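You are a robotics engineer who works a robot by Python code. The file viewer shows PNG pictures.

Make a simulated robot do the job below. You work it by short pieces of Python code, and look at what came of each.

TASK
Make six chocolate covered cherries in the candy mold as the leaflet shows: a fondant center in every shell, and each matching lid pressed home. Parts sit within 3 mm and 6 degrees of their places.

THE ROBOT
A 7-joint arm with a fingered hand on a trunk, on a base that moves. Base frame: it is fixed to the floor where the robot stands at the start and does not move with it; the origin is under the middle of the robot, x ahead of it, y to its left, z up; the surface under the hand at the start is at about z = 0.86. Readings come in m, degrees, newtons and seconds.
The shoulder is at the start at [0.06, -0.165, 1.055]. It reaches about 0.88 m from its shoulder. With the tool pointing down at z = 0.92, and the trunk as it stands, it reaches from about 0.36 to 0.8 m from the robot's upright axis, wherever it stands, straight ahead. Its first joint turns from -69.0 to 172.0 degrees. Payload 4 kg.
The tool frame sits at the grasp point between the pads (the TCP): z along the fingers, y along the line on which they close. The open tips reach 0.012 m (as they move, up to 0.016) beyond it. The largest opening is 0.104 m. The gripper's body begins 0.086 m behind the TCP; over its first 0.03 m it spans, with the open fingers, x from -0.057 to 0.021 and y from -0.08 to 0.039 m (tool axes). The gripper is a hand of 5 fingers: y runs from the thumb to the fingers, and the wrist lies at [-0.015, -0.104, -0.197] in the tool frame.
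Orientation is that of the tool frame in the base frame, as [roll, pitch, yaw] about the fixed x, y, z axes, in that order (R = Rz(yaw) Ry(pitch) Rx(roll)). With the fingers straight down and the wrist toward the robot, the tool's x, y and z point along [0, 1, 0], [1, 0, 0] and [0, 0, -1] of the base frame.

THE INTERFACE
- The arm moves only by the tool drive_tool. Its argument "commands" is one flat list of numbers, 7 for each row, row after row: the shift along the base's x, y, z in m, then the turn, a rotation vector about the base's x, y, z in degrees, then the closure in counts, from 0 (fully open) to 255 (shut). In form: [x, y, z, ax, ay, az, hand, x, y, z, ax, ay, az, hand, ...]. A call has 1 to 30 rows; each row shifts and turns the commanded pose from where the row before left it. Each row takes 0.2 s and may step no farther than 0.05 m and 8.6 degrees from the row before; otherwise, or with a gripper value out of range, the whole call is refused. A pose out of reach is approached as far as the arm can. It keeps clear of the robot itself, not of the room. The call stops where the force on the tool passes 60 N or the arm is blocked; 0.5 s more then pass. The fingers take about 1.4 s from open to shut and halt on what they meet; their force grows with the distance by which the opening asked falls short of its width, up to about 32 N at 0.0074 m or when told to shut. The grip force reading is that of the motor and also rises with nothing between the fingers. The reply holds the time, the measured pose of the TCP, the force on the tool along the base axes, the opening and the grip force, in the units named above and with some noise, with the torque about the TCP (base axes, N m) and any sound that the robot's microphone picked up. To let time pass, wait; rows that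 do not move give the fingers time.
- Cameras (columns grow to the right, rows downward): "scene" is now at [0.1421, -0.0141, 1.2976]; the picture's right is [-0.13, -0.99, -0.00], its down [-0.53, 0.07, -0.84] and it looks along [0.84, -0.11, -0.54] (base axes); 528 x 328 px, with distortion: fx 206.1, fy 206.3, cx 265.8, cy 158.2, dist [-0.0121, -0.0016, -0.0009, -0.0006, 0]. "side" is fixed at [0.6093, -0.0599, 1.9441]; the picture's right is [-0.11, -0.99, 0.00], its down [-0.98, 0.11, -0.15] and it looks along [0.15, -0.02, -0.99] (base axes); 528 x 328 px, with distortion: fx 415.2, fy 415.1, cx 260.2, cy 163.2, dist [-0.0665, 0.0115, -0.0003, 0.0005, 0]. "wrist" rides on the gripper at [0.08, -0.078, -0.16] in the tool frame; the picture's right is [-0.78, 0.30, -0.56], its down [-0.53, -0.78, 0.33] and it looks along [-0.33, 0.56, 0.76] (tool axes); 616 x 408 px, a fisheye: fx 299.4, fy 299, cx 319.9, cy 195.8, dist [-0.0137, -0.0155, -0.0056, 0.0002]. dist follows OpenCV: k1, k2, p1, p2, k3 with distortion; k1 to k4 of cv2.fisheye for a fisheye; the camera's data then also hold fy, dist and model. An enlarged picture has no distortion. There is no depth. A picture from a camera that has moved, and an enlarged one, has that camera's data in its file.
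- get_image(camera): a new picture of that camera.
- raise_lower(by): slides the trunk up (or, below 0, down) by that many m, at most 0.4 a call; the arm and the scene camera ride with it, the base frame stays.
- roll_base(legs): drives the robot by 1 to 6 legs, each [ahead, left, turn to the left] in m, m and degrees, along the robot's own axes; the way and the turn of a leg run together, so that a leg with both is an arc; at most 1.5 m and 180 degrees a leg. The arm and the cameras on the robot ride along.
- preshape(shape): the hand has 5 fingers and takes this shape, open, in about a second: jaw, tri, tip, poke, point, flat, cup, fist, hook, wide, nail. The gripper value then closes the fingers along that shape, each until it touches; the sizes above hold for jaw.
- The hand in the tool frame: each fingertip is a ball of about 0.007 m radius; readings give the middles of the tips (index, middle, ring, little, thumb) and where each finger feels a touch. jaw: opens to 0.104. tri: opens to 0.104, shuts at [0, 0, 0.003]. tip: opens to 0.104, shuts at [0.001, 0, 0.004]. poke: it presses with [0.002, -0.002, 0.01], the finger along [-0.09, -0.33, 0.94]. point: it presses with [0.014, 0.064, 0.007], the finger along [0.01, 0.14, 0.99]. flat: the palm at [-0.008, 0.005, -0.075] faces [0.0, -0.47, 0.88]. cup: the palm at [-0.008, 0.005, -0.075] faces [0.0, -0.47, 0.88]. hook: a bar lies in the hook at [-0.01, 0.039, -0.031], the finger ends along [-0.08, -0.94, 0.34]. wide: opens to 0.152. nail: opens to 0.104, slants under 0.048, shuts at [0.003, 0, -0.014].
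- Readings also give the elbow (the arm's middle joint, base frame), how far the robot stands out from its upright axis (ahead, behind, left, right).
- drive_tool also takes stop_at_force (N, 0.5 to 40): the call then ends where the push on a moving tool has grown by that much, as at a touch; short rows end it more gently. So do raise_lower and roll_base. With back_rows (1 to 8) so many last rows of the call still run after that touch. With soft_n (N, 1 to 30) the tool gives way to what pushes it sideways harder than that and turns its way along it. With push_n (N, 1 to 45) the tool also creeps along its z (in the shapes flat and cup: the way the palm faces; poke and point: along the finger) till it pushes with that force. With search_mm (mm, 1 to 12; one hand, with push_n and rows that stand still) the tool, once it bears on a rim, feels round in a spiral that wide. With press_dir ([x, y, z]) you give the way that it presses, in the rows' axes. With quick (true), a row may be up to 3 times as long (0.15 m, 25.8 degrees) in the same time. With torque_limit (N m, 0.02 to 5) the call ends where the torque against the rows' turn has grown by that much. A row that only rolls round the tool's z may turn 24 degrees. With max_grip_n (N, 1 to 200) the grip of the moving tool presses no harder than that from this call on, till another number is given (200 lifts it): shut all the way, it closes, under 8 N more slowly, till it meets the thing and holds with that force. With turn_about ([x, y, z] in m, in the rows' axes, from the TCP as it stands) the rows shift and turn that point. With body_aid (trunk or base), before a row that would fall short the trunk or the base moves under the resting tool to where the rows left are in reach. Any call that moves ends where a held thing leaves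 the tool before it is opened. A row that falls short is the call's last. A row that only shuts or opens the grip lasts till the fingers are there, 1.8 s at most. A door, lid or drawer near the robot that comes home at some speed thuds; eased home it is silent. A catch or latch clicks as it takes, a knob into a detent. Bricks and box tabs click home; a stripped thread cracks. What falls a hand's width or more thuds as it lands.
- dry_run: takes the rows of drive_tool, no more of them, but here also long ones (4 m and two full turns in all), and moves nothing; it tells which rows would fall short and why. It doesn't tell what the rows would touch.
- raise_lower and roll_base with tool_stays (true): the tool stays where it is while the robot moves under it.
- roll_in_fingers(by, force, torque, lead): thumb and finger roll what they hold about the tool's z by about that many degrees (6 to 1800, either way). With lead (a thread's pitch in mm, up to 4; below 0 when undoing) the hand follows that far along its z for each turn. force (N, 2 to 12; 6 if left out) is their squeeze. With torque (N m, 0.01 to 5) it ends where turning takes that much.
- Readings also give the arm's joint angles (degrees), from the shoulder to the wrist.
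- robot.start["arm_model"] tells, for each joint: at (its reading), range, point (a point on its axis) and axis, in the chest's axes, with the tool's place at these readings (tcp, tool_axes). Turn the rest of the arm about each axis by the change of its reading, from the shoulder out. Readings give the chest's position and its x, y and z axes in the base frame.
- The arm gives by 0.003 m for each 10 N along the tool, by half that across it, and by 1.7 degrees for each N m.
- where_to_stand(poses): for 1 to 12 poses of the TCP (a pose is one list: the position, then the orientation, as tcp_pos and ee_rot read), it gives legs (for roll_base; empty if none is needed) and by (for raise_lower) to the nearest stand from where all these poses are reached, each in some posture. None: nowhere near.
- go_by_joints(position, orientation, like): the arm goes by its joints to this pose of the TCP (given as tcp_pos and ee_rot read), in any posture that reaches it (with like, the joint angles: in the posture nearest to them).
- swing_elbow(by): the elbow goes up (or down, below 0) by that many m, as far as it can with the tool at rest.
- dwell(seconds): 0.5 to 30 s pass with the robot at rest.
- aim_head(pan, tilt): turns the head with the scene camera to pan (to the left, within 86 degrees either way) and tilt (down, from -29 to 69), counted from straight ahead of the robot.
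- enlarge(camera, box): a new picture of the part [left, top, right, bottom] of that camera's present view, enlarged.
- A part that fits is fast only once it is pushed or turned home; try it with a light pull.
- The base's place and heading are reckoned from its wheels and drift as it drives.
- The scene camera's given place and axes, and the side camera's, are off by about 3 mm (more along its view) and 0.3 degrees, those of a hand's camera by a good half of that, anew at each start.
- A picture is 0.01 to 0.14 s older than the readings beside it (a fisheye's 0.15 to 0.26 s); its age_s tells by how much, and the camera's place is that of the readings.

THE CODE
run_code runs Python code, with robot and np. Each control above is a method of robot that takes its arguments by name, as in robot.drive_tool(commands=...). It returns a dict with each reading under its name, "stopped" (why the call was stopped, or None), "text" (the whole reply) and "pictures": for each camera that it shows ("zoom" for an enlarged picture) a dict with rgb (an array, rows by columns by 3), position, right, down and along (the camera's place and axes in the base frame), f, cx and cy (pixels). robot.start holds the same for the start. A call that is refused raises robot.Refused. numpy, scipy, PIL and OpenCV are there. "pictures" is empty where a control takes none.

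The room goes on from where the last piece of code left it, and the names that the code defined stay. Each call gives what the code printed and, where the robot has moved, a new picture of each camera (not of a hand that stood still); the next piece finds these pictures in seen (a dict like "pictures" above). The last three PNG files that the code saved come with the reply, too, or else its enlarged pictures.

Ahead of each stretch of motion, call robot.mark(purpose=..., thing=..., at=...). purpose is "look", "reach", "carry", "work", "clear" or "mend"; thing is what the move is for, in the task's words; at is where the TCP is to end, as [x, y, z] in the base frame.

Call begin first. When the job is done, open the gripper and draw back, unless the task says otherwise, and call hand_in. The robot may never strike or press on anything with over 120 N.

Request:
begin()

```text
The code runs in /workdir/runs/start0.
time: 0.0
tcp_pos: [0.506, -0.0267, 1.1151]
ee_rot: [180.0, 0.0, 90.0]
force: [0.3, -0.1, 0.0]
ft_torque: [0.01, 0.03, 0.0]
finger_gap: 0.1037
gripper_force: 0.2
shape: jaw
fingertips: [[0.006, 0.0575, 0.0034], [-0.0116, 0.0587, 0.0038], [-0.0282, 0.059, 0.0001], [-0.043, 0.0566, -0.0191], [0.0003, -0.0586, 0.0024]]
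joint angles: [107.1, 28.9, -64.0, 102.7, -104.3, 108.9, -112.6]
elbow: [0.347, -0.3139, 1.1558]
trunk travel left (down, up): [-0.55, 0.36]
robot x, y, heading: [0.0023, -0.0023, 0.1]
stands out: [0.582, 0.24, 0.24, 0.389]
chest position: [0.0019, -0.0025, 1.0556]
chest axes: [[1.0, 0.0, -0.0027], [0.0, 1.0, 0.0019], [0.0027, -0.0019, 1.0]]
head pan, tilt: [-7.5, 32.4]
at 0 s; pictures: scene, wrist, side
```

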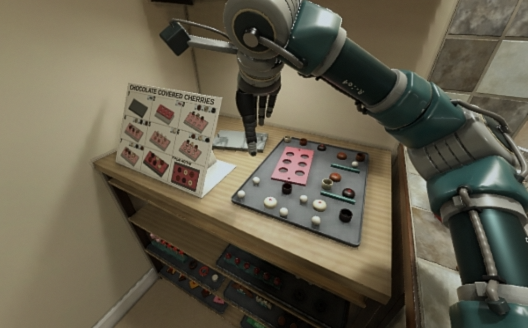

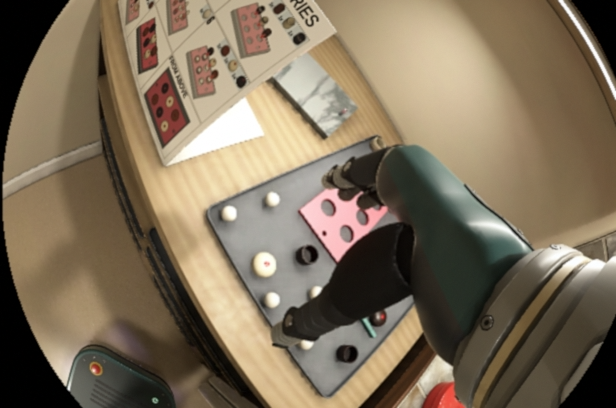

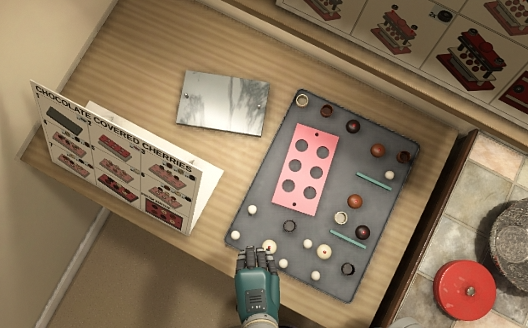

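```python
from PIL import Image
print(robot.start.keys())
print(robot.start['arm_model'])
def save(p,name,s=1):
    im=Image.fromarray(p['rgb'])
    if s!=1: im=im.resize((int(im.width*s),int(im.height*s)),Image.LANCZOS)
    im.save(name)
r=robot.enlarge(camera='scene',box=[108,76,228,200]); z1=r['pictures']['zoom']; print(z1['rgb'].shape, {k:v for k,v in z1.items() if k!='rgb'}); save(z1,'a.png')
r=robot.enlarge(camera='side',box=[215,80,430,310]); z2=r['pictures']['zoom']; save(z2,'b.png');print(z2['rgb'].shape)
r=robot.enlarge(camera='scene',box=[225,125,375,250]); z3=r['pictures']['zoom']; save(z3,'c.png')
print(r['text'])
```

```text
dict_keys(['stopped', 'text', 'time', 'tcp_pos', 'ee_rot', 'force', 'ft_torque', 'finger_gap', 'gripper_force', 'shape', 'fingertips', 'joint angles', 'elbow', 'trunk travel left (down, up)', 'robot x, y, heading', 'stands out', 'chest position', 'chest axes', 'head pan, tilt', 'pictures', 'arm_model'])
{'at': [107.13, 28.92, -64.01, 102.72, -104.31, 108.87, -112.63], 'range': [[-66.0, 170.0], [-23.0, 147.0], [-147.0, 147.0], [2.0, 144.0], [-164.0, 164.0], [-115.0, 115.0], [-172.0, 172.0]], 'point': [[0.0572, -0.093, 0.0002], [0.0572, -0.163, 0.0004], [0.1424, -0.2123, 0.027], [0.347, -0.3115, 0.1], [0.3742, -0.2279, 0.1562], [0.3947, -0.0375, 0.2596], [0.428, -0.0377, 0.2158]], 'axis': [[0.0, -1.0, 0.0019], [0.2971, -0.0018, -0.9549], [0.8358, -0.4831, 0.2609], [-0.4694, -0.3821, 0.796], [0.0939, 0.8748, 0.4753], [-0.7347, 0.3831, -0.5599], [0.6053, -0.0024, -0.796]], 'slides': [False, False, False, False, False, False, False], 'tcp': [0.5, -0.0231, 0.0628], 'tool_axes': [[0.0, 1.0, -0.003], [1.0, 0.0001, 0.0044], [0.0044, -0.003, -1.0]]}
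(328, 528, 3) {'position': array([ 0.1421, -0.0141,  1.2976]), 'right': array([-0.13  , -0.9915, -0.0015]), 'down': array([-0.534 ,  0.0713, -0.8425]), 'along': array([ 0.8354, -0.1087, -0.5387]), 'f': 541.8, 'cx': 522.7, 'cy': 217.3, 'age_s': 0.053}
(328, 528, 3)
2.61 times; it has an f, cx and cy of its own
at 0 s; pictures: a.png, b.png, c.png
```

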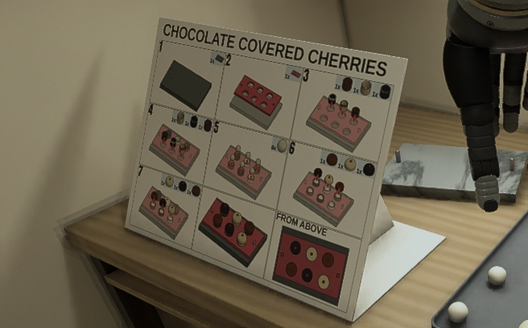

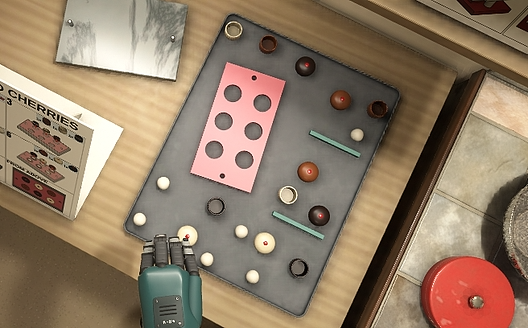

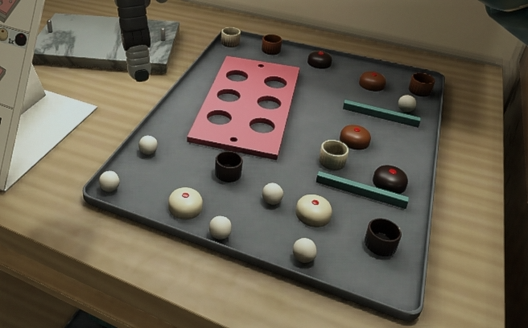

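```python
def zoom(cam,box):
    return robot.enlarge(camera=cam,box=[float(b) for b in box])['pictures']['zoom']
def mont(ps,name,cols=2,s=1):
    ims=[Image.fromarray(p['rgb'] if isinstance(p,dict) else p) for p in ps]
    w=max(i.width for i in ims);h=max(i.height for i in ims)
    rows=(len(ims)+cols-1)//cols
    M=Image.new('RGB',(w*cols,h*rows))
    for k,i in enumerate(ims): M.paste(i,((k%cols)*w,(k//cols)*h))
    if s!=1: M=M.resize((int(M.width*s),int(M.height*s)),Image.LANCZOS)
    M.save(name)
ps=[zoom('scene',b) for b in ([120,88,175,122],[165,96,220,135],[115,112,175,150],[160,125,215,165],[112,138,170,180],[158,152,213,195])]
mont(ps[:2],'a.png',cols=1,s=2);mont(ps[2:4],'b.png',cols=1,s=2);mont(ps[4:],'c.png',cols=1,s=2)
print([p['f'] for p in ps])
```

```text
[1953.0, 1732.8, 1768.8, 1687.2, 1602.6, 1569.8]
at 0 s; pictures: a.png, b.png, c.png
```

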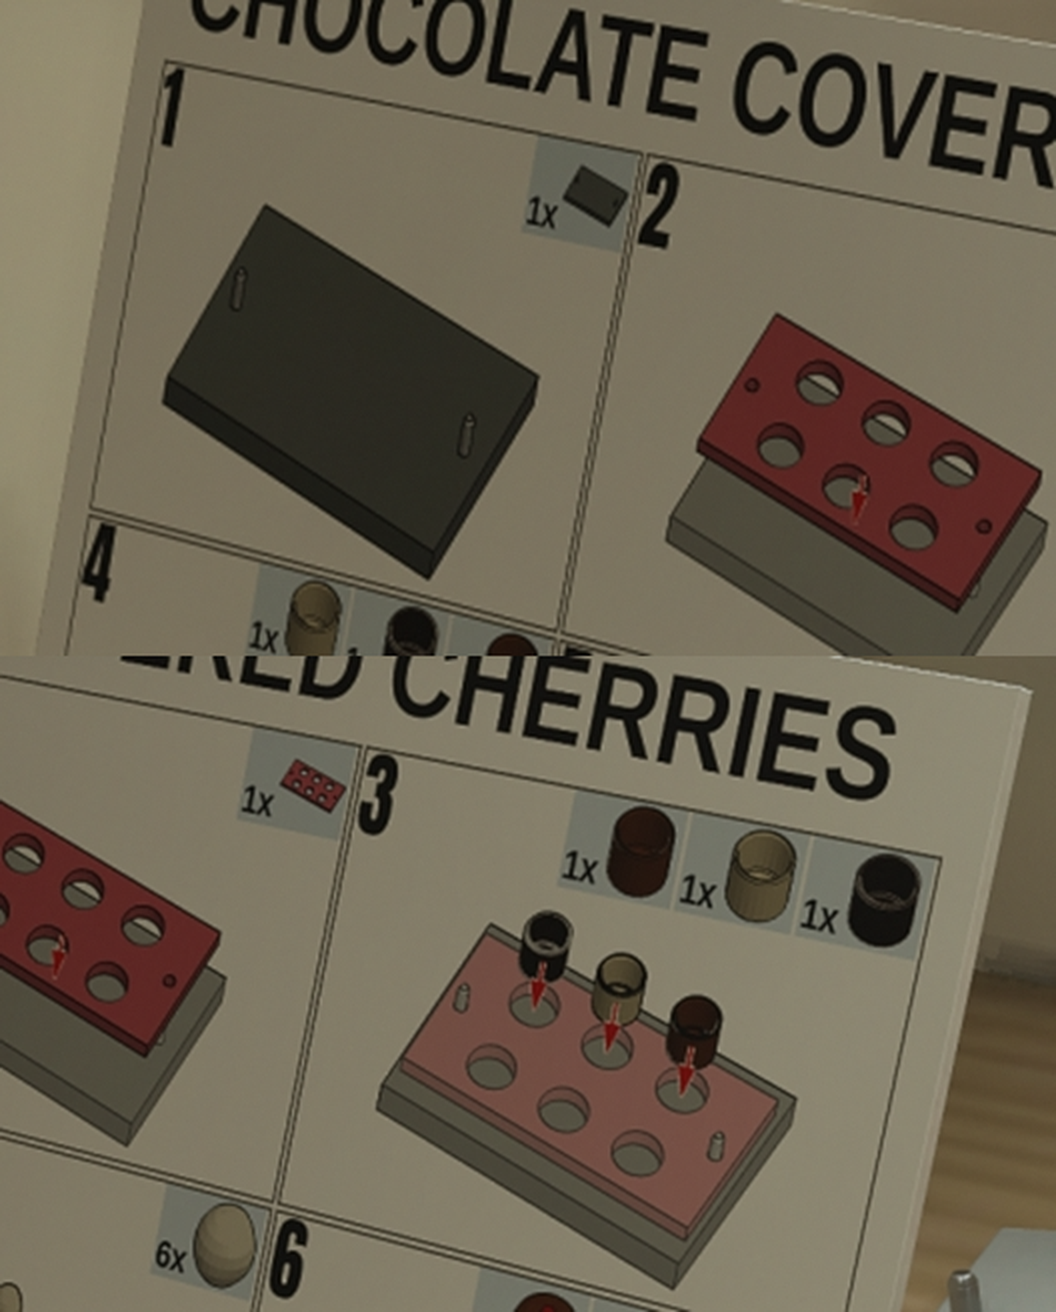

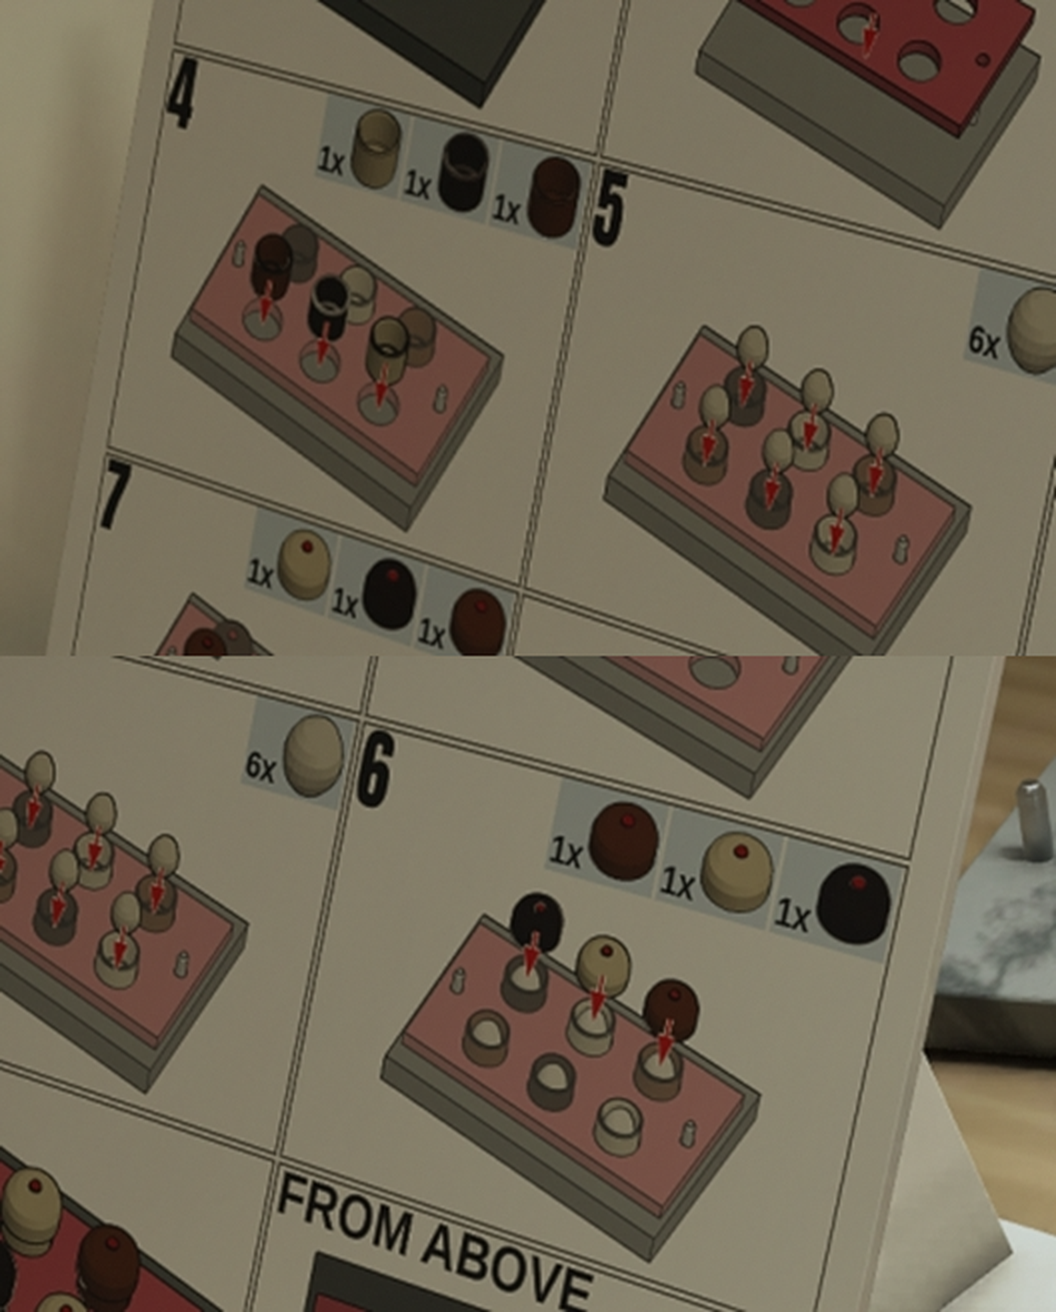

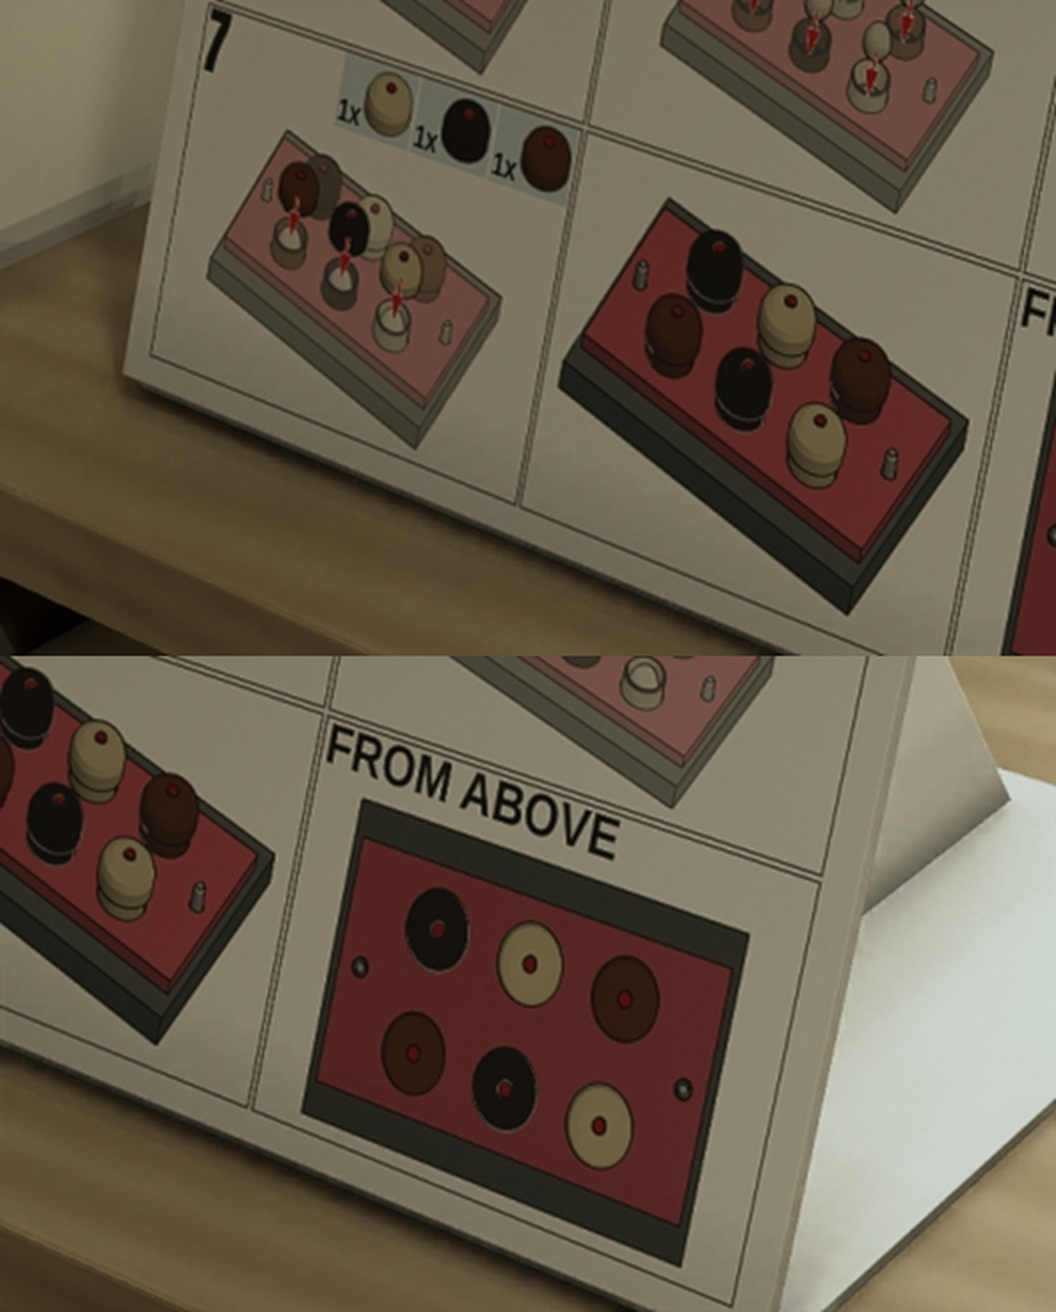

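```python
Z={}
Z['side_slab']=zoom('side',[170,62,280,142])
Z['side_mold']=zoom('side',[250,115,360,222])
Z['scene_slab']=zoom('scene',[205,122,275,162])
Z['scene_mold']=zoom('scene',[262,138,325,190])
mont([Z['side_slab'],Z['side_mold']],'a.png',cols=1,s=2)
mont([Z['scene_slab'],Z['scene_mold']],'b.png',cols=1,s=2)
for k,p in Z.items(): print(k,{a:b for a,b in p.items() if a!='rgb'})
for k,p in robot.start['pictures'].items(): print(k,{a:b for a,b in p.items() if a!='rgb'})
```

```text
side_slab {'position': array([ 0.6093, -0.0599,  1.9441]), 'right': array([-0.1101, -0.9939,  0.    ]), 'down': array([-0.982 ,  0.1087, -0.1547]), 'along': array([ 0.1538, -0.017 , -0.988 ]), 'f': 1689.5, 'cx': 408.5, 'cy': 414.7, 'age_s': 0.042}
side_mold {'position': array([ 0.6093, -0.0599,  1.9441]), 'right': array([-0.1101, -0.9939,  0.    ]), 'down': array([-0.982 ,  0.1087, -0.1547]), 'along': array([ 0.1538, -0.017 , -0.988 ]), 'f': 1267.4, 'cx': 126.3, 'cy': 147.8, 'age_s': 0.042}
scene_slab {'position': array([ 0.1421, -0.0141,  1.2976]), 'right': array([-0.13  , -0.9915, -0.0015]), 'down': array([-0.534 ,  0.0713, -0.8425]), 'along': array([ 0.8354, -0.1087, -0.5387]), 'f': 1554.5, 'cx': 458.8, 'cy': 286.1, 'age_s': 0.053}
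scene_mold {'position': array([ 0.1421, -0.0141,  1.2976]), 'right': array([-0.13  , -0.9915, -0.0015]), 'down': array([-0.534 ,  0.0713, -0.8425]), 'along': array([ 0.8354, -0.1087, -0.5387]), 'f': 1301.1, 'cx': 88.6, 'cy': 127.4, 'age_s': 0.053}
scene {'position': array([ 0.1421, -0.0141,  1.2976]), 'right': array([-0.13  , -0.9915, -0.0015]), 'down': array([-0.534 ,  0.0713, -0.8425]), 'along': array([ 0.8354, -0.1087, -0.5387]), 'f': 206.1, 'cx': 265.8, 'cy': 158.2, 'fy': 206.3, 'dist': array([-0.0121, -0.0016, -0.0009, -0.0006,  0.    ]), 'model': 'radial', 'age_s': 0.053}
wrist {'position': array([0.4293, 0.0526, 1.2752]), 'right': array([ 0.2976, -0.7765,  0.5554]), 'down': array([-0.7768, -0.5351, -0.3318]), 'along': array([ 0.5549, -0.3327, -0.7625]), 'f': 299.4, 'cx': 319.9, 'cy': 195.8, 'fy': 299.0, 'dist': array([-0.0137, -0.0155, -0.0056,  0.0002]), 'model': 'fisheye', 'age_s': 0.184}
side {'position': array([ 0.6093, -0.0599,  1.9441]), 'right': array([-0.1101, -0.9939,  0.    ]), 'down': array([-0.982 ,  0.1087, -0.1547]), 'along': array([ 0.1538, -0.017 , -0.988 ]), 'f': 415.2, 'cx': 260.2, 'cy': 163.2, 'fy': 415.1, 'dist': array([-0.0665,  0.0115, -0.0003,  0.0005,  0.    ]), 'model': 'radial', 'age_s': 0.042}
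at 0 s; pictures: a.png, b.png
```

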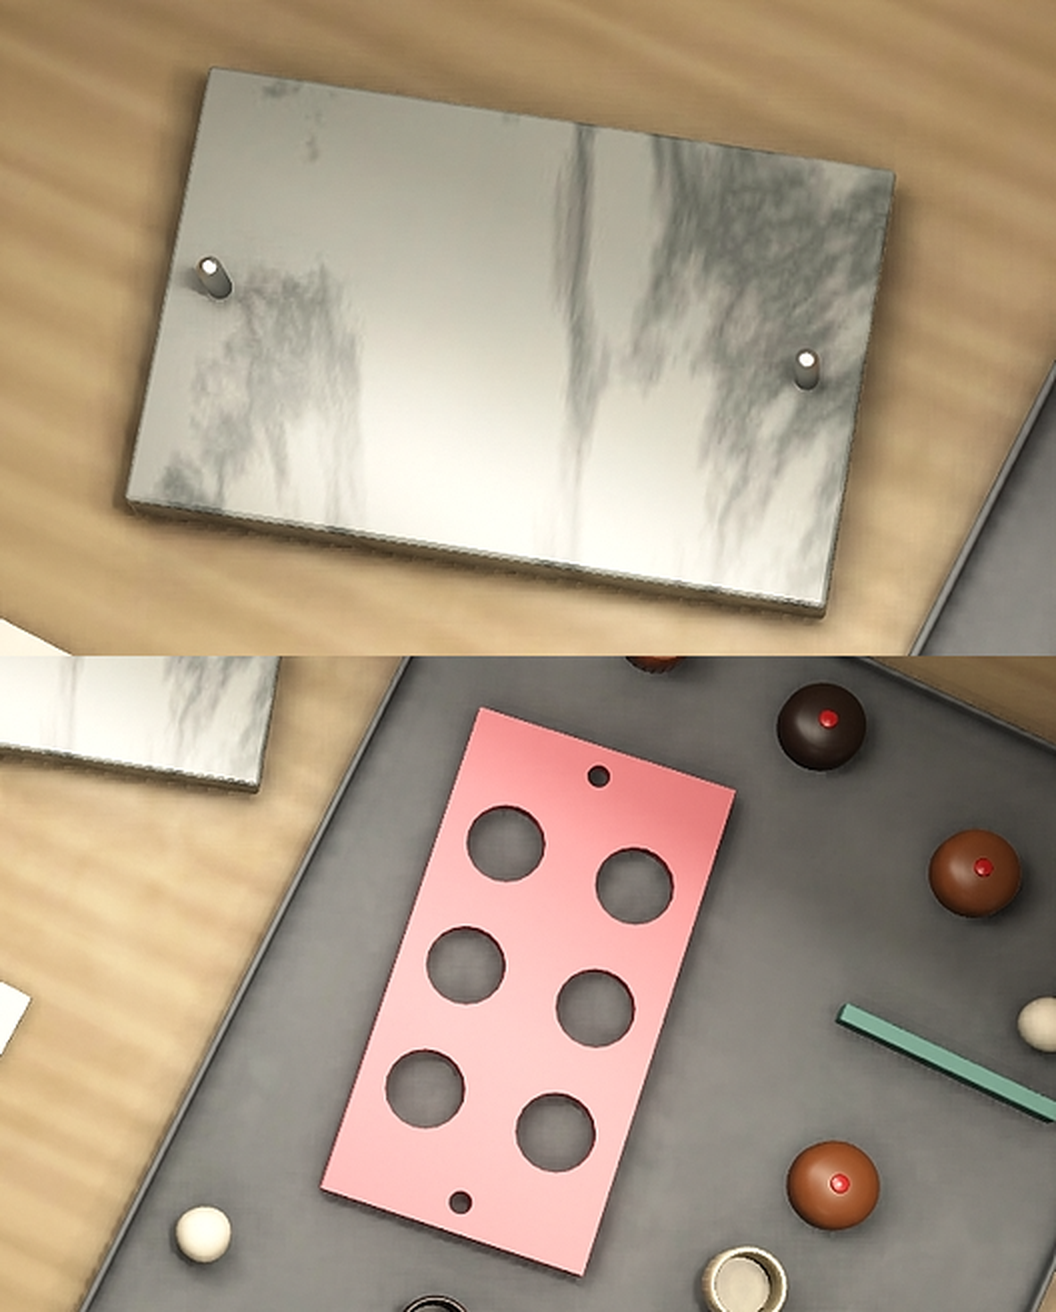

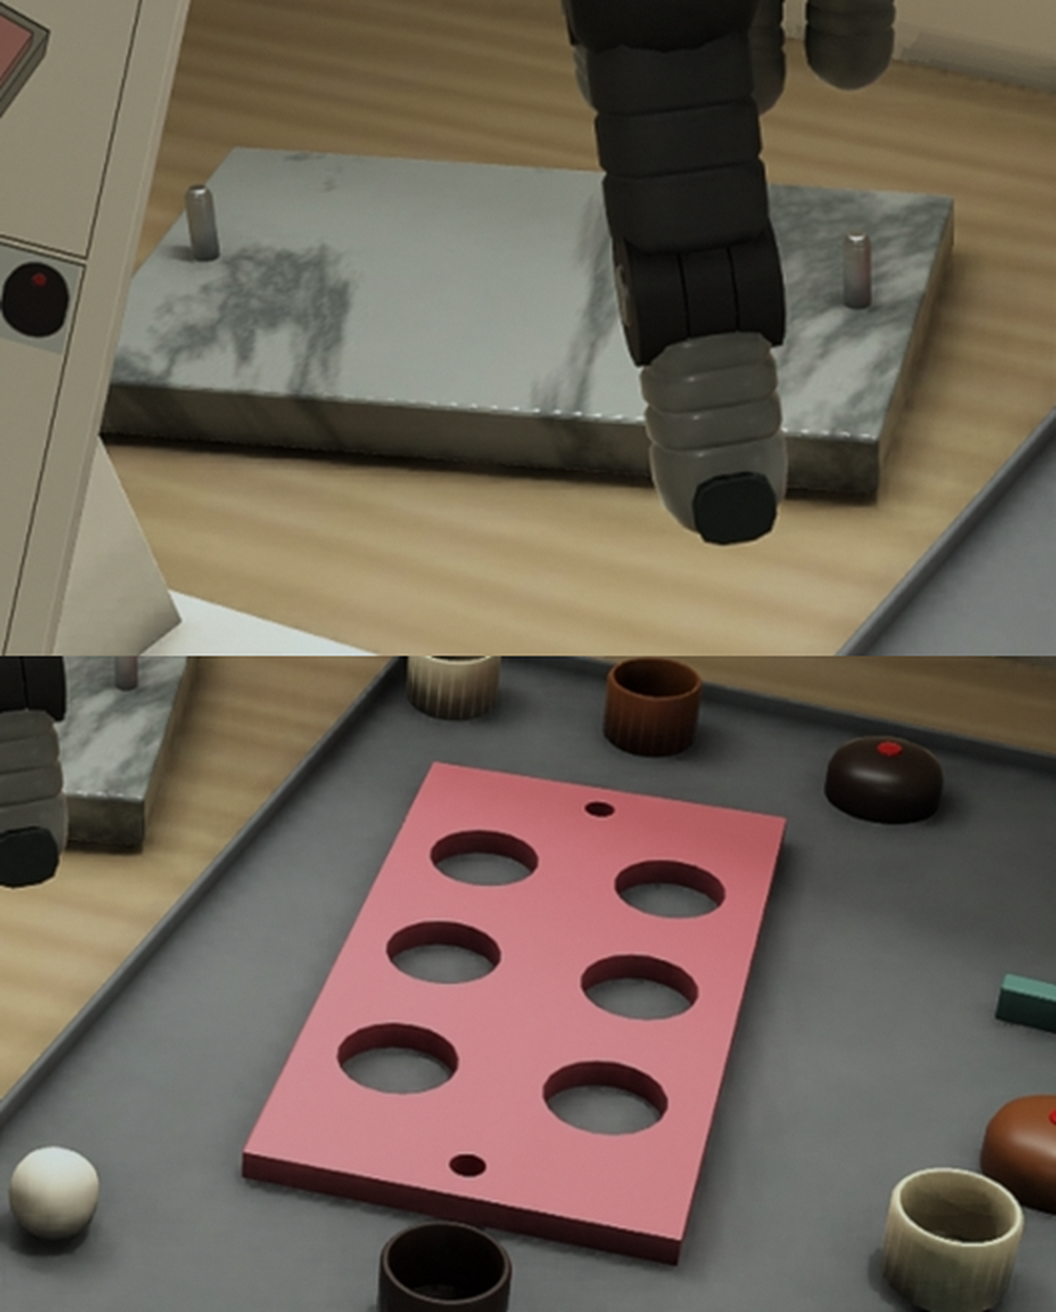

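```python
import cv2
from scipy.spatial.transform import Rotation as Rot
from scipy.optimize import least_squares
np.set_printoptions(precision=4,suppress=True,linewidth=150)
def Rcam(p):
    M=np.array([p['right'],p['down'],p['along']]).T
    U,_,V=np.linalg.svd(M); return U@V
def ray(p,uv):
    u,v=uv; fy=p.get('fy',p['f'])
    K=np.array([[p['f'],0,p['cx']],[0,fy,p['cy']],[0,0,1.]])
    if 'dist' in p and p.get('dist') is not None:
        pt=np.array([[[u,v]]],float)
        if p.get('model')=='fisheye': n=cv2.fisheye.undistortPoints(pt,K,np.array(p['dist'],float))[0,0]
        else: n=cv2.undistortPoints(pt,K,np.array(p['dist'],float))[0,0]
    else: n=[(u-p['cx'])/p['f'],(v-p['cy'])/fy]
    d=Rcam(p)@np.array([n[0],n[1],1.]); return np.array(p['position'],float),d/np.linalg.norm(d)
def proj(p,X):
    X=np.atleast_2d(np.array(X,float)); c=(X-p['position'])@Rcam(p); fy=p.get('fy',p['f'])
    K=np.array([[p['f'],0,p['cx']],[0,fy,p['cy']],[0,0,1.]])
    if p.get('dist') is not None:
        if p.get('model')=='fisheye':
            r=np.hypot(c[:,0],c[:,1]); th=np.arctan2(r,c[:,2]); k=p['dist']
            td=th*(1+k[0]*th**2+k[1]*th**4+k[2]*th**6+k[3]*th**8)
            o=np.c_[p['f']*td*c[:,0]/r+p['cx'],fy*td*c[:,1]/r+p['cy']]
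        else: o=cv2.projectPoints(c,np.zeros(3),np.zeros(3),K,np.array(p['dist'],float))[0][:,0]
    else: o=np.c_[p['f']*c[:,0]/c[:,2]+p['cx'],fy*c[:,1]/c[:,2]+p['cy']]
    return o[0] if len(o)==1 else o
def onz(p,uv,z):
    o,d=ray(p,uv); return o+d*(z-o[2])/d[2]
def tri(*obs):
    A=np.zeros((3,3));b=np.zeros(3);rs=[ray(p,uv) for p,uv in obs]
    for o,d in rs:
        M=np.eye(3)-np.outer(d,d);A+=M;b+=M@o
    X=np.linalg.solve(A,b)
    return X,[round(float(np.linalg.norm(np.cross(X-o,d)))*1000,1) for o,d in rs]
def h(u,v,k=0,s=2): return ((u+.5)/s-.5,(v-656*k+.5)/s-.5)
pairs={'slabBL':((211,68),(236,148)),'slabBR':((894,173),(952,199)),'slabFR':((825,606),(879,440)),'pinLtop':((209,266),(198,189)),'pinRtop':((806,358),(856,237)),'pinLbase':((220,287),(205,254)),'pinRbase':((806,378),(857,302))}
for k,(a,b) in pairs.items(): print(k,*tri((Z['side_slab'],h(*a)),(Z['scene_slab'],h(*b))))
pairs={'c1':((481,708),(434,762)),'c2':((736,791),(785,819)),'c3':((582,1274),(681,1243)),'c4':((321,1187),(243,1153)),'h1':((598.5,776),(599,809)),'h2':((460.5,1202),(467.5,1165)),
'H1':((506,843),(484,857)),'H2':((634.5,885.5),(670,888.5)),'H3':((465.5,964.5),(443.5,952)),'H4':((595,1007.5),(639.5,987)),'H5':((425,1088),(398,1058)),'H6':((555.5,1131.5),(605,1098))}
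MP={}
for k,(a,b) in pairs.items():
    X,e=tri((Z['side_mold'],h(*a,1)),(Z['scene_mold'],h(*b,1)));MP[k]=X;print(k,X,e)
for a,b in [('c1','c2'),('c2','c3'),('c3','c4'),('c4','c1'),('h1','h2'),('H1','H2'),('H1','H3'),('H3','H5')]: print(a,b,np.linalg.norm(MP[a]-MP[b]))
```

```text
slabBL [1.0463 0.0865 0.8896] [5.0, 5.0]
slabBR [ 0.9866 -0.1307  0.8865] [3.8, 3.8]
slabFR [ 0.8453 -0.0919  0.8867] [3.4, 3.4]
pinLtop [0.9717 0.0901 0.9111] [4.4, 4.4]
pinRtop [ 0.9211 -0.0944  0.9084] [3.7, 3.7]
pinLbase [0.9715 0.0905 0.8905] [4.1, 4.1]
pinRbase [ 0.9205 -0.0943  0.8883] [3.7, 3.7]
c1 [ 0.8696 -0.1906  0.8795] [2.9, 2.9]
c2 [ 0.8215 -0.2944  0.8778] [2.1, 2.1]
c3 [ 0.6245 -0.2015  0.8777] [1.8, 1.8]
c4 [ 0.6725 -0.0978  0.8796] [2.3, 2.3]
h1 [ 0.8344 -0.2369  0.8785] [2.6, 2.6]
h2 [ 0.6598 -0.1549  0.8797] [2.0, 2.0]
H1 [ 0.8096 -0.1936  0.8791] [2.6, 2.6]
H2 [ 0.7853 -0.2457  0.8785] [2.4, 2.4]
H3 [ 0.7593 -0.1699  0.8791] [2.6, 2.6]
H4 [ 0.735  -0.222   0.8785] [2.3, 2.3]
H5 [ 0.709  -0.1463  0.8794] [2.4, 2.4]
H6 [ 0.6847 -0.1983  0.8785] [2.0, 2.0]
c1 c2 0.11443382583007965
c2 c3 0.21785145408129467
c3 c4 0.1143256553715931
c4 c1 0.21785482787759014
h1 h2 0.19297284237744583
H1 H2 0.05752922124382751
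H1 H3 0.055594406134084895
H3 H5 0.055644570372393426
at 0 s; pictures: none, as the robot has not moved
```

```python
S0=robot.start['pictures']
a=robot.get_image(camera='side')['pictures']['side']; b=robot.get_image(camera='scene')['pictures']['scene']
save(a,'a.png',2.5); save(b,'b.png',2.5); save(S0['wrist'],'c.png',2)
for n,uv in {'FL':(18,157),'F':(215,281),'R1':(378,328),'R2':(470,135),'BL':(120,0),'B':(300,58)}.items(): print(n,onz(a,uv,0.86))
for n,uv in {'FL':(93,162),'FR':(390,295),'BR':(397,148)}.items(): print(n,onz(b,uv,0.86))
print('leaf TL',tri((a,(31,79)),(b,(128,83))));print('leaf TR',tri((a,(197,164)),(b,(222,97))));print('leaf BR',tri((a,(188,236)),(b,(201,198))))
```

```text
FL [0.8671 0.5724 0.86  ]
F [0.4889 0.0693 0.86  ]
R1 [ 0.3265 -0.3277  0.86  ]
R2 [ 0.7923 -0.6534  0.86  ]
BL [1.2936 0.2694 0.86  ]
B [ 1.0586 -0.2203  0.86  ]
FL [0.8812 0.5634 0.86  ]
FR [ 0.2991 -0.2778  0.86  ]
BR [ 0.8261 -0.6708  0.86  ]
leaf TL (array([0.9678, 0.3819, 1.1292]), [3.2, 3.2])
leaf TR (array([0.7489, 0.0427, 1.1273]), [8.7, 8.7])
leaf BR (array([0.6098, 0.1214, 0.8737]), [4.0, 4.0])
at 0 s; pictures: a.png, b.png, c.png
```

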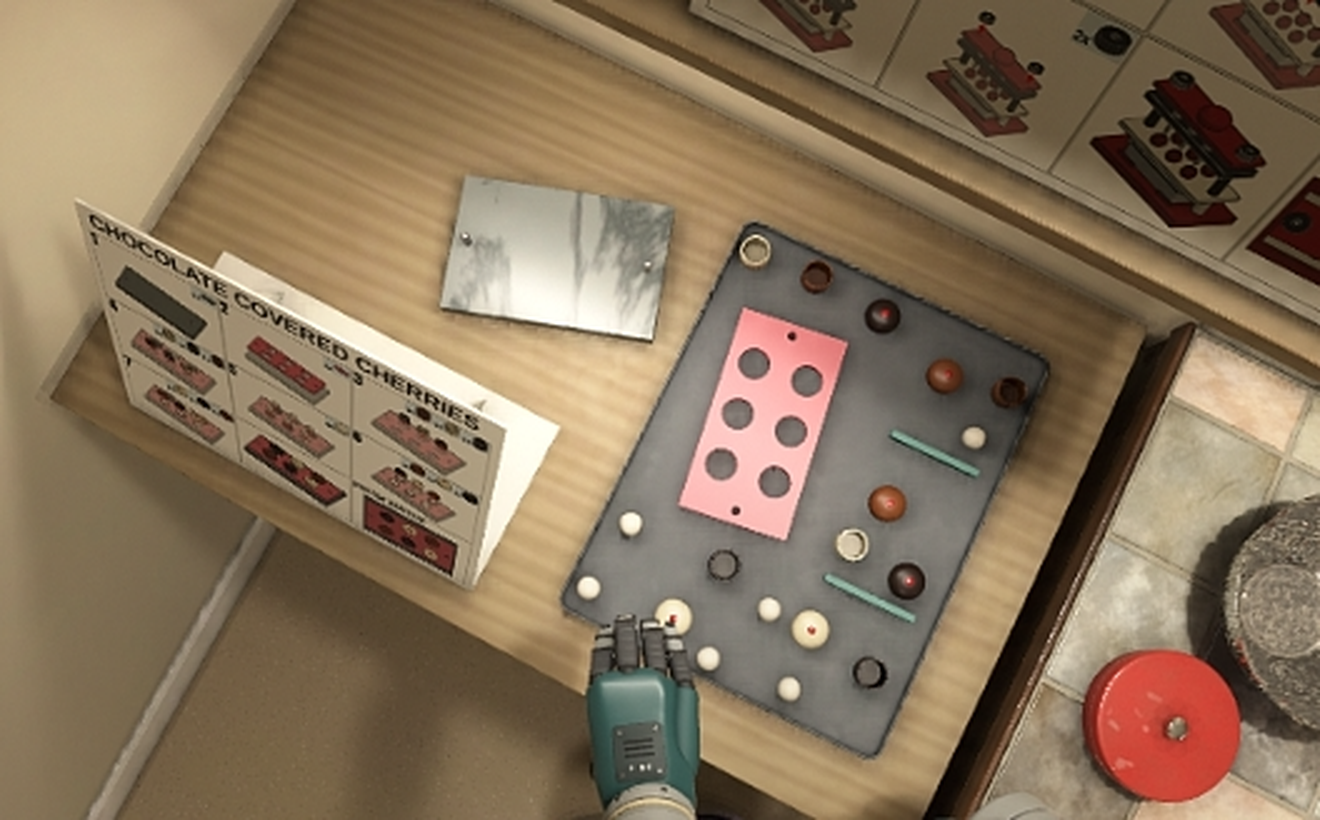

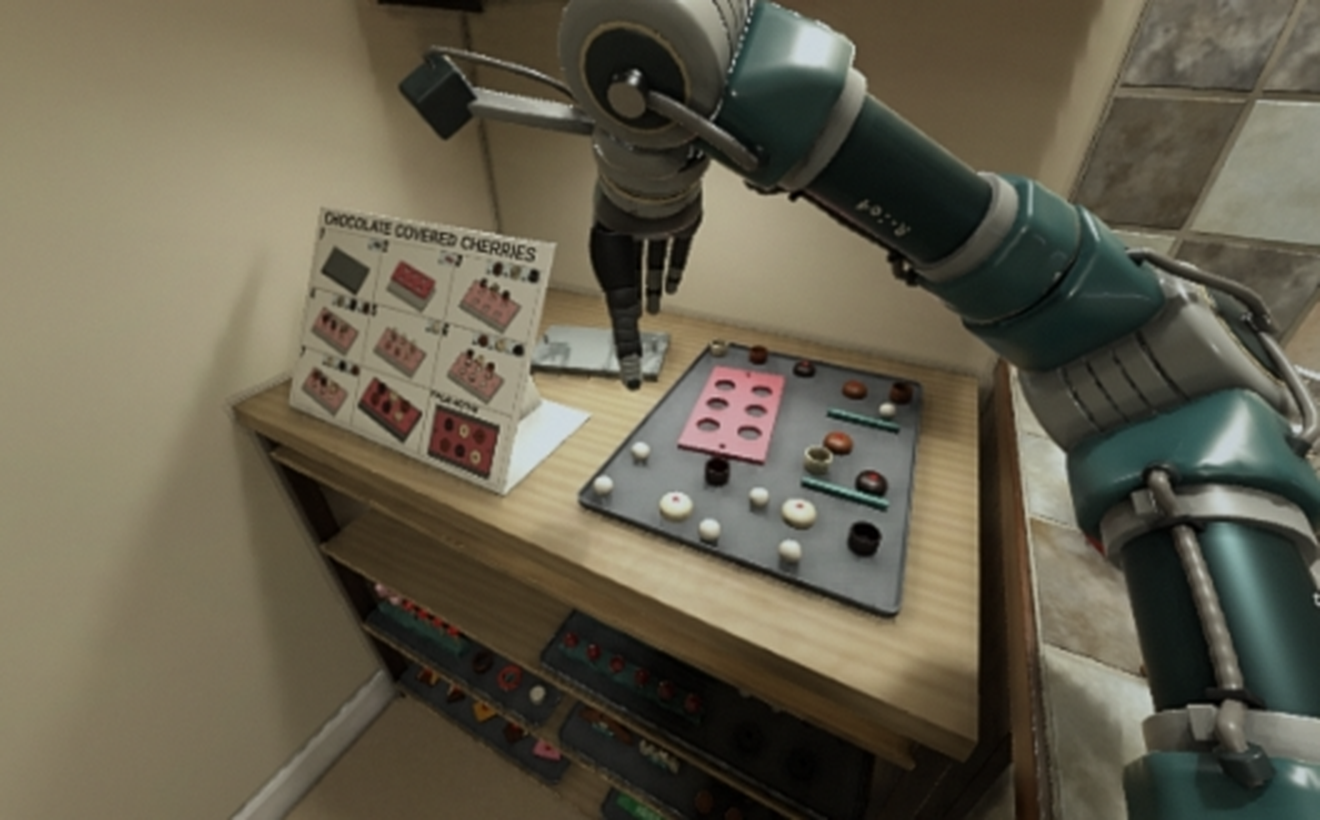

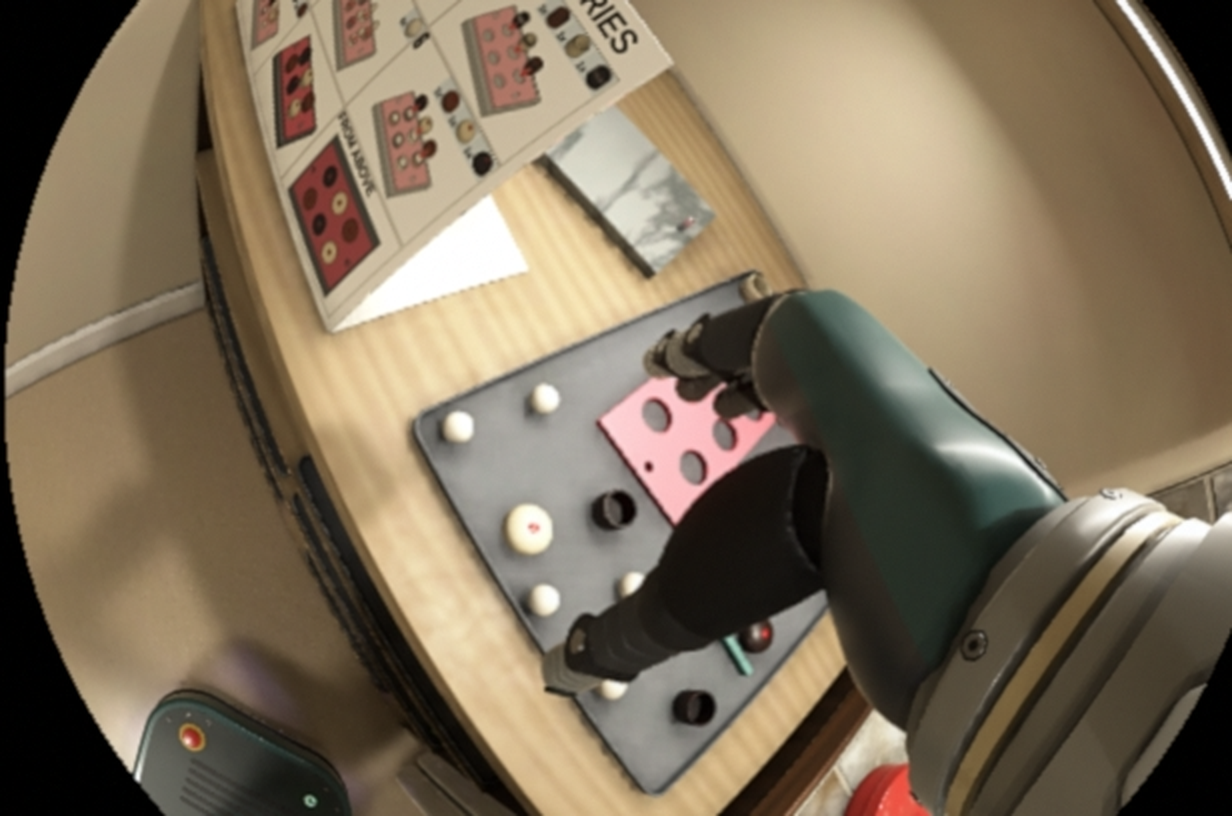

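```python
q=lambda u,v,s=2.5:((u+.5)/s-.5,(v+.5)/s-.5)
E=[onz(a,q(*uv),0.86) for uv in [(50,397),(300,533),(585,692),(840,815)]]
print(np.array(E))
E2=[onz(b,q(*uv),0.86) for uv in [(232,405),(600,572),(975,740),(977,378)]]
print(np.array(E2))
parts={'Sw1':(755,250),'Sm1':(817,276),'Sm2':(1008,392),'Sw2':(852,544),'Sd1':(723,564),'Sd2':(870,672),
'Ld1':(882,315),'Lm1':(944,376),'Lm2':(887,503),'Ld2':(906,580),'Lw1':(810,629),'Lw2':(673,617),
'F1':(973,437),'F2':(630,523),'F3':(588,588),'F4':(708,658),'F5':(769,609),'F6':(789,689)}
P0={k:onz(a,q(*uv),0.88) for k,uv in parts.items()}
ang=np.radians(-34.7);U=np.array([np.cos(ang),np.sin(ang)]);W=np.array([-np.sin(ang),np.cos(ang)])
for k,X in P0.items(): print(k,X,round(X[:2]@U,3),round(X[:2]@W,3))
print([ (round(X[:2]@U,3),round(X[:2]@W,3)) for X in E+E2])
w0=S0['wrist']
for z in (0.1,0.2,0.3):
    print(z,[onz(w0,q(*uv,s=2),z)[:2].round(3).tolist() for uv in [(135,770),(147,715),(170,692),(200,692),(260,720),(325,760),(350,810)]])
print(proj(b,w0['position'])*2.5)
zz=zoom('scene',[150,0,290,100]);save(zz,'a.png',2); ZC=zz
zz=zoom('wrist',[30,280,260,408]);save(zz,'b.png',2)
zz=zoom('scene',[330,130,528,328]);save(zz,'c.png',2)
```

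```text
[[ 0.8624  0.5677  0.86  ]
 [ 0.6876  0.3015  0.86  ]
 [ 0.495   0.0207  0.86  ]
 [ 0.3451 -0.2219  0.86  ]]
[[ 0.8837  0.5666  0.86  ]
 [ 0.4967  0.0078  0.86  ]
 [ 0.298  -0.2764  0.86  ]
 [ 0.8073 -0.6273  0.86  ]]
Sw1 [ 0.9329 -0.2069  0.88  ] 0.885 0.361
Sm1 [ 0.8974 -0.2688  0.88  ] 0.891 0.29
Sm2 [ 0.7514 -0.4518  0.88  ] 0.875 0.056
Sw2 [ 0.6135 -0.2664  0.88  ] 0.656 0.13
Sd1 [ 0.6082 -0.1331  0.88  ] 0.576 0.237
Sd2 [ 0.4845 -0.2672  0.88  ] 0.55 0.056
Ld1 [ 0.8477 -0.3315  0.88  ] 0.886 0.21
Lm1 [ 0.7757 -0.387   0.88  ] 0.858 0.123
Lm2 [ 0.6509 -0.308   0.88  ] 0.71 0.117
Ld2 [ 0.5711 -0.3163  0.88  ] 0.65 0.065
Lw1 [ 0.5337 -0.2126  0.88  ] 0.56 0.129
Lw2 [ 0.5611 -0.0766  0.88  ] 0.505 0.256
F1 [ 0.7085 -0.4073  0.88  ] 0.814 0.068
F2 [ 0.6599 -0.0437  0.88  ] 0.567 0.34
F3 [0.5993 0.0057 0.88  ] 0.489 0.346
F4 [ 0.5168 -0.1069  0.88  ] 0.486 0.206
F5 [ 0.5582 -0.1739  0.88  ] 0.558 0.175
F6 [ 0.4773 -0.184   0.88  ] 0.497 0.12
[(np.float64(0.386), np.float64(0.958)), (np.float64(0.394), np.float64(0.639)), (np.float64(0.395), np.float64(0.299)), (np.float64(0.41), np.float64(0.014)), (np.float64(0.404), np.float64(0.969)), (np.float64(0.404), np.float64(0.289)), (np.float64(0.402), np.float64(-0.058)), (np.float64(1.021), np.float64(-0.056))]
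0.1 [[-0.064, 0.209], [0.073, 0.215], [0.149, 0.186], [0.186, 0.132], [0.201, 0.007], [0.188, -0.134], [0.106, -0.212]]
0.2 [[-0.022, 0.195], [0.104, 0.201], [0.173, 0.175], [0.207, 0.125], [0.221, 0.011], [0.208, -0.118], [0.134, -0.19]]
0.3 [[0.02, 0.182], [0.134, 0.187], [0.197, 0.163], [0.228, 0.118], [0.24, 0.015], [0.229, -0.102], [0.161, -0.167]]
[447.5749 123.1205]
at 0 s; pictures: a.png, b.png, c.png
```

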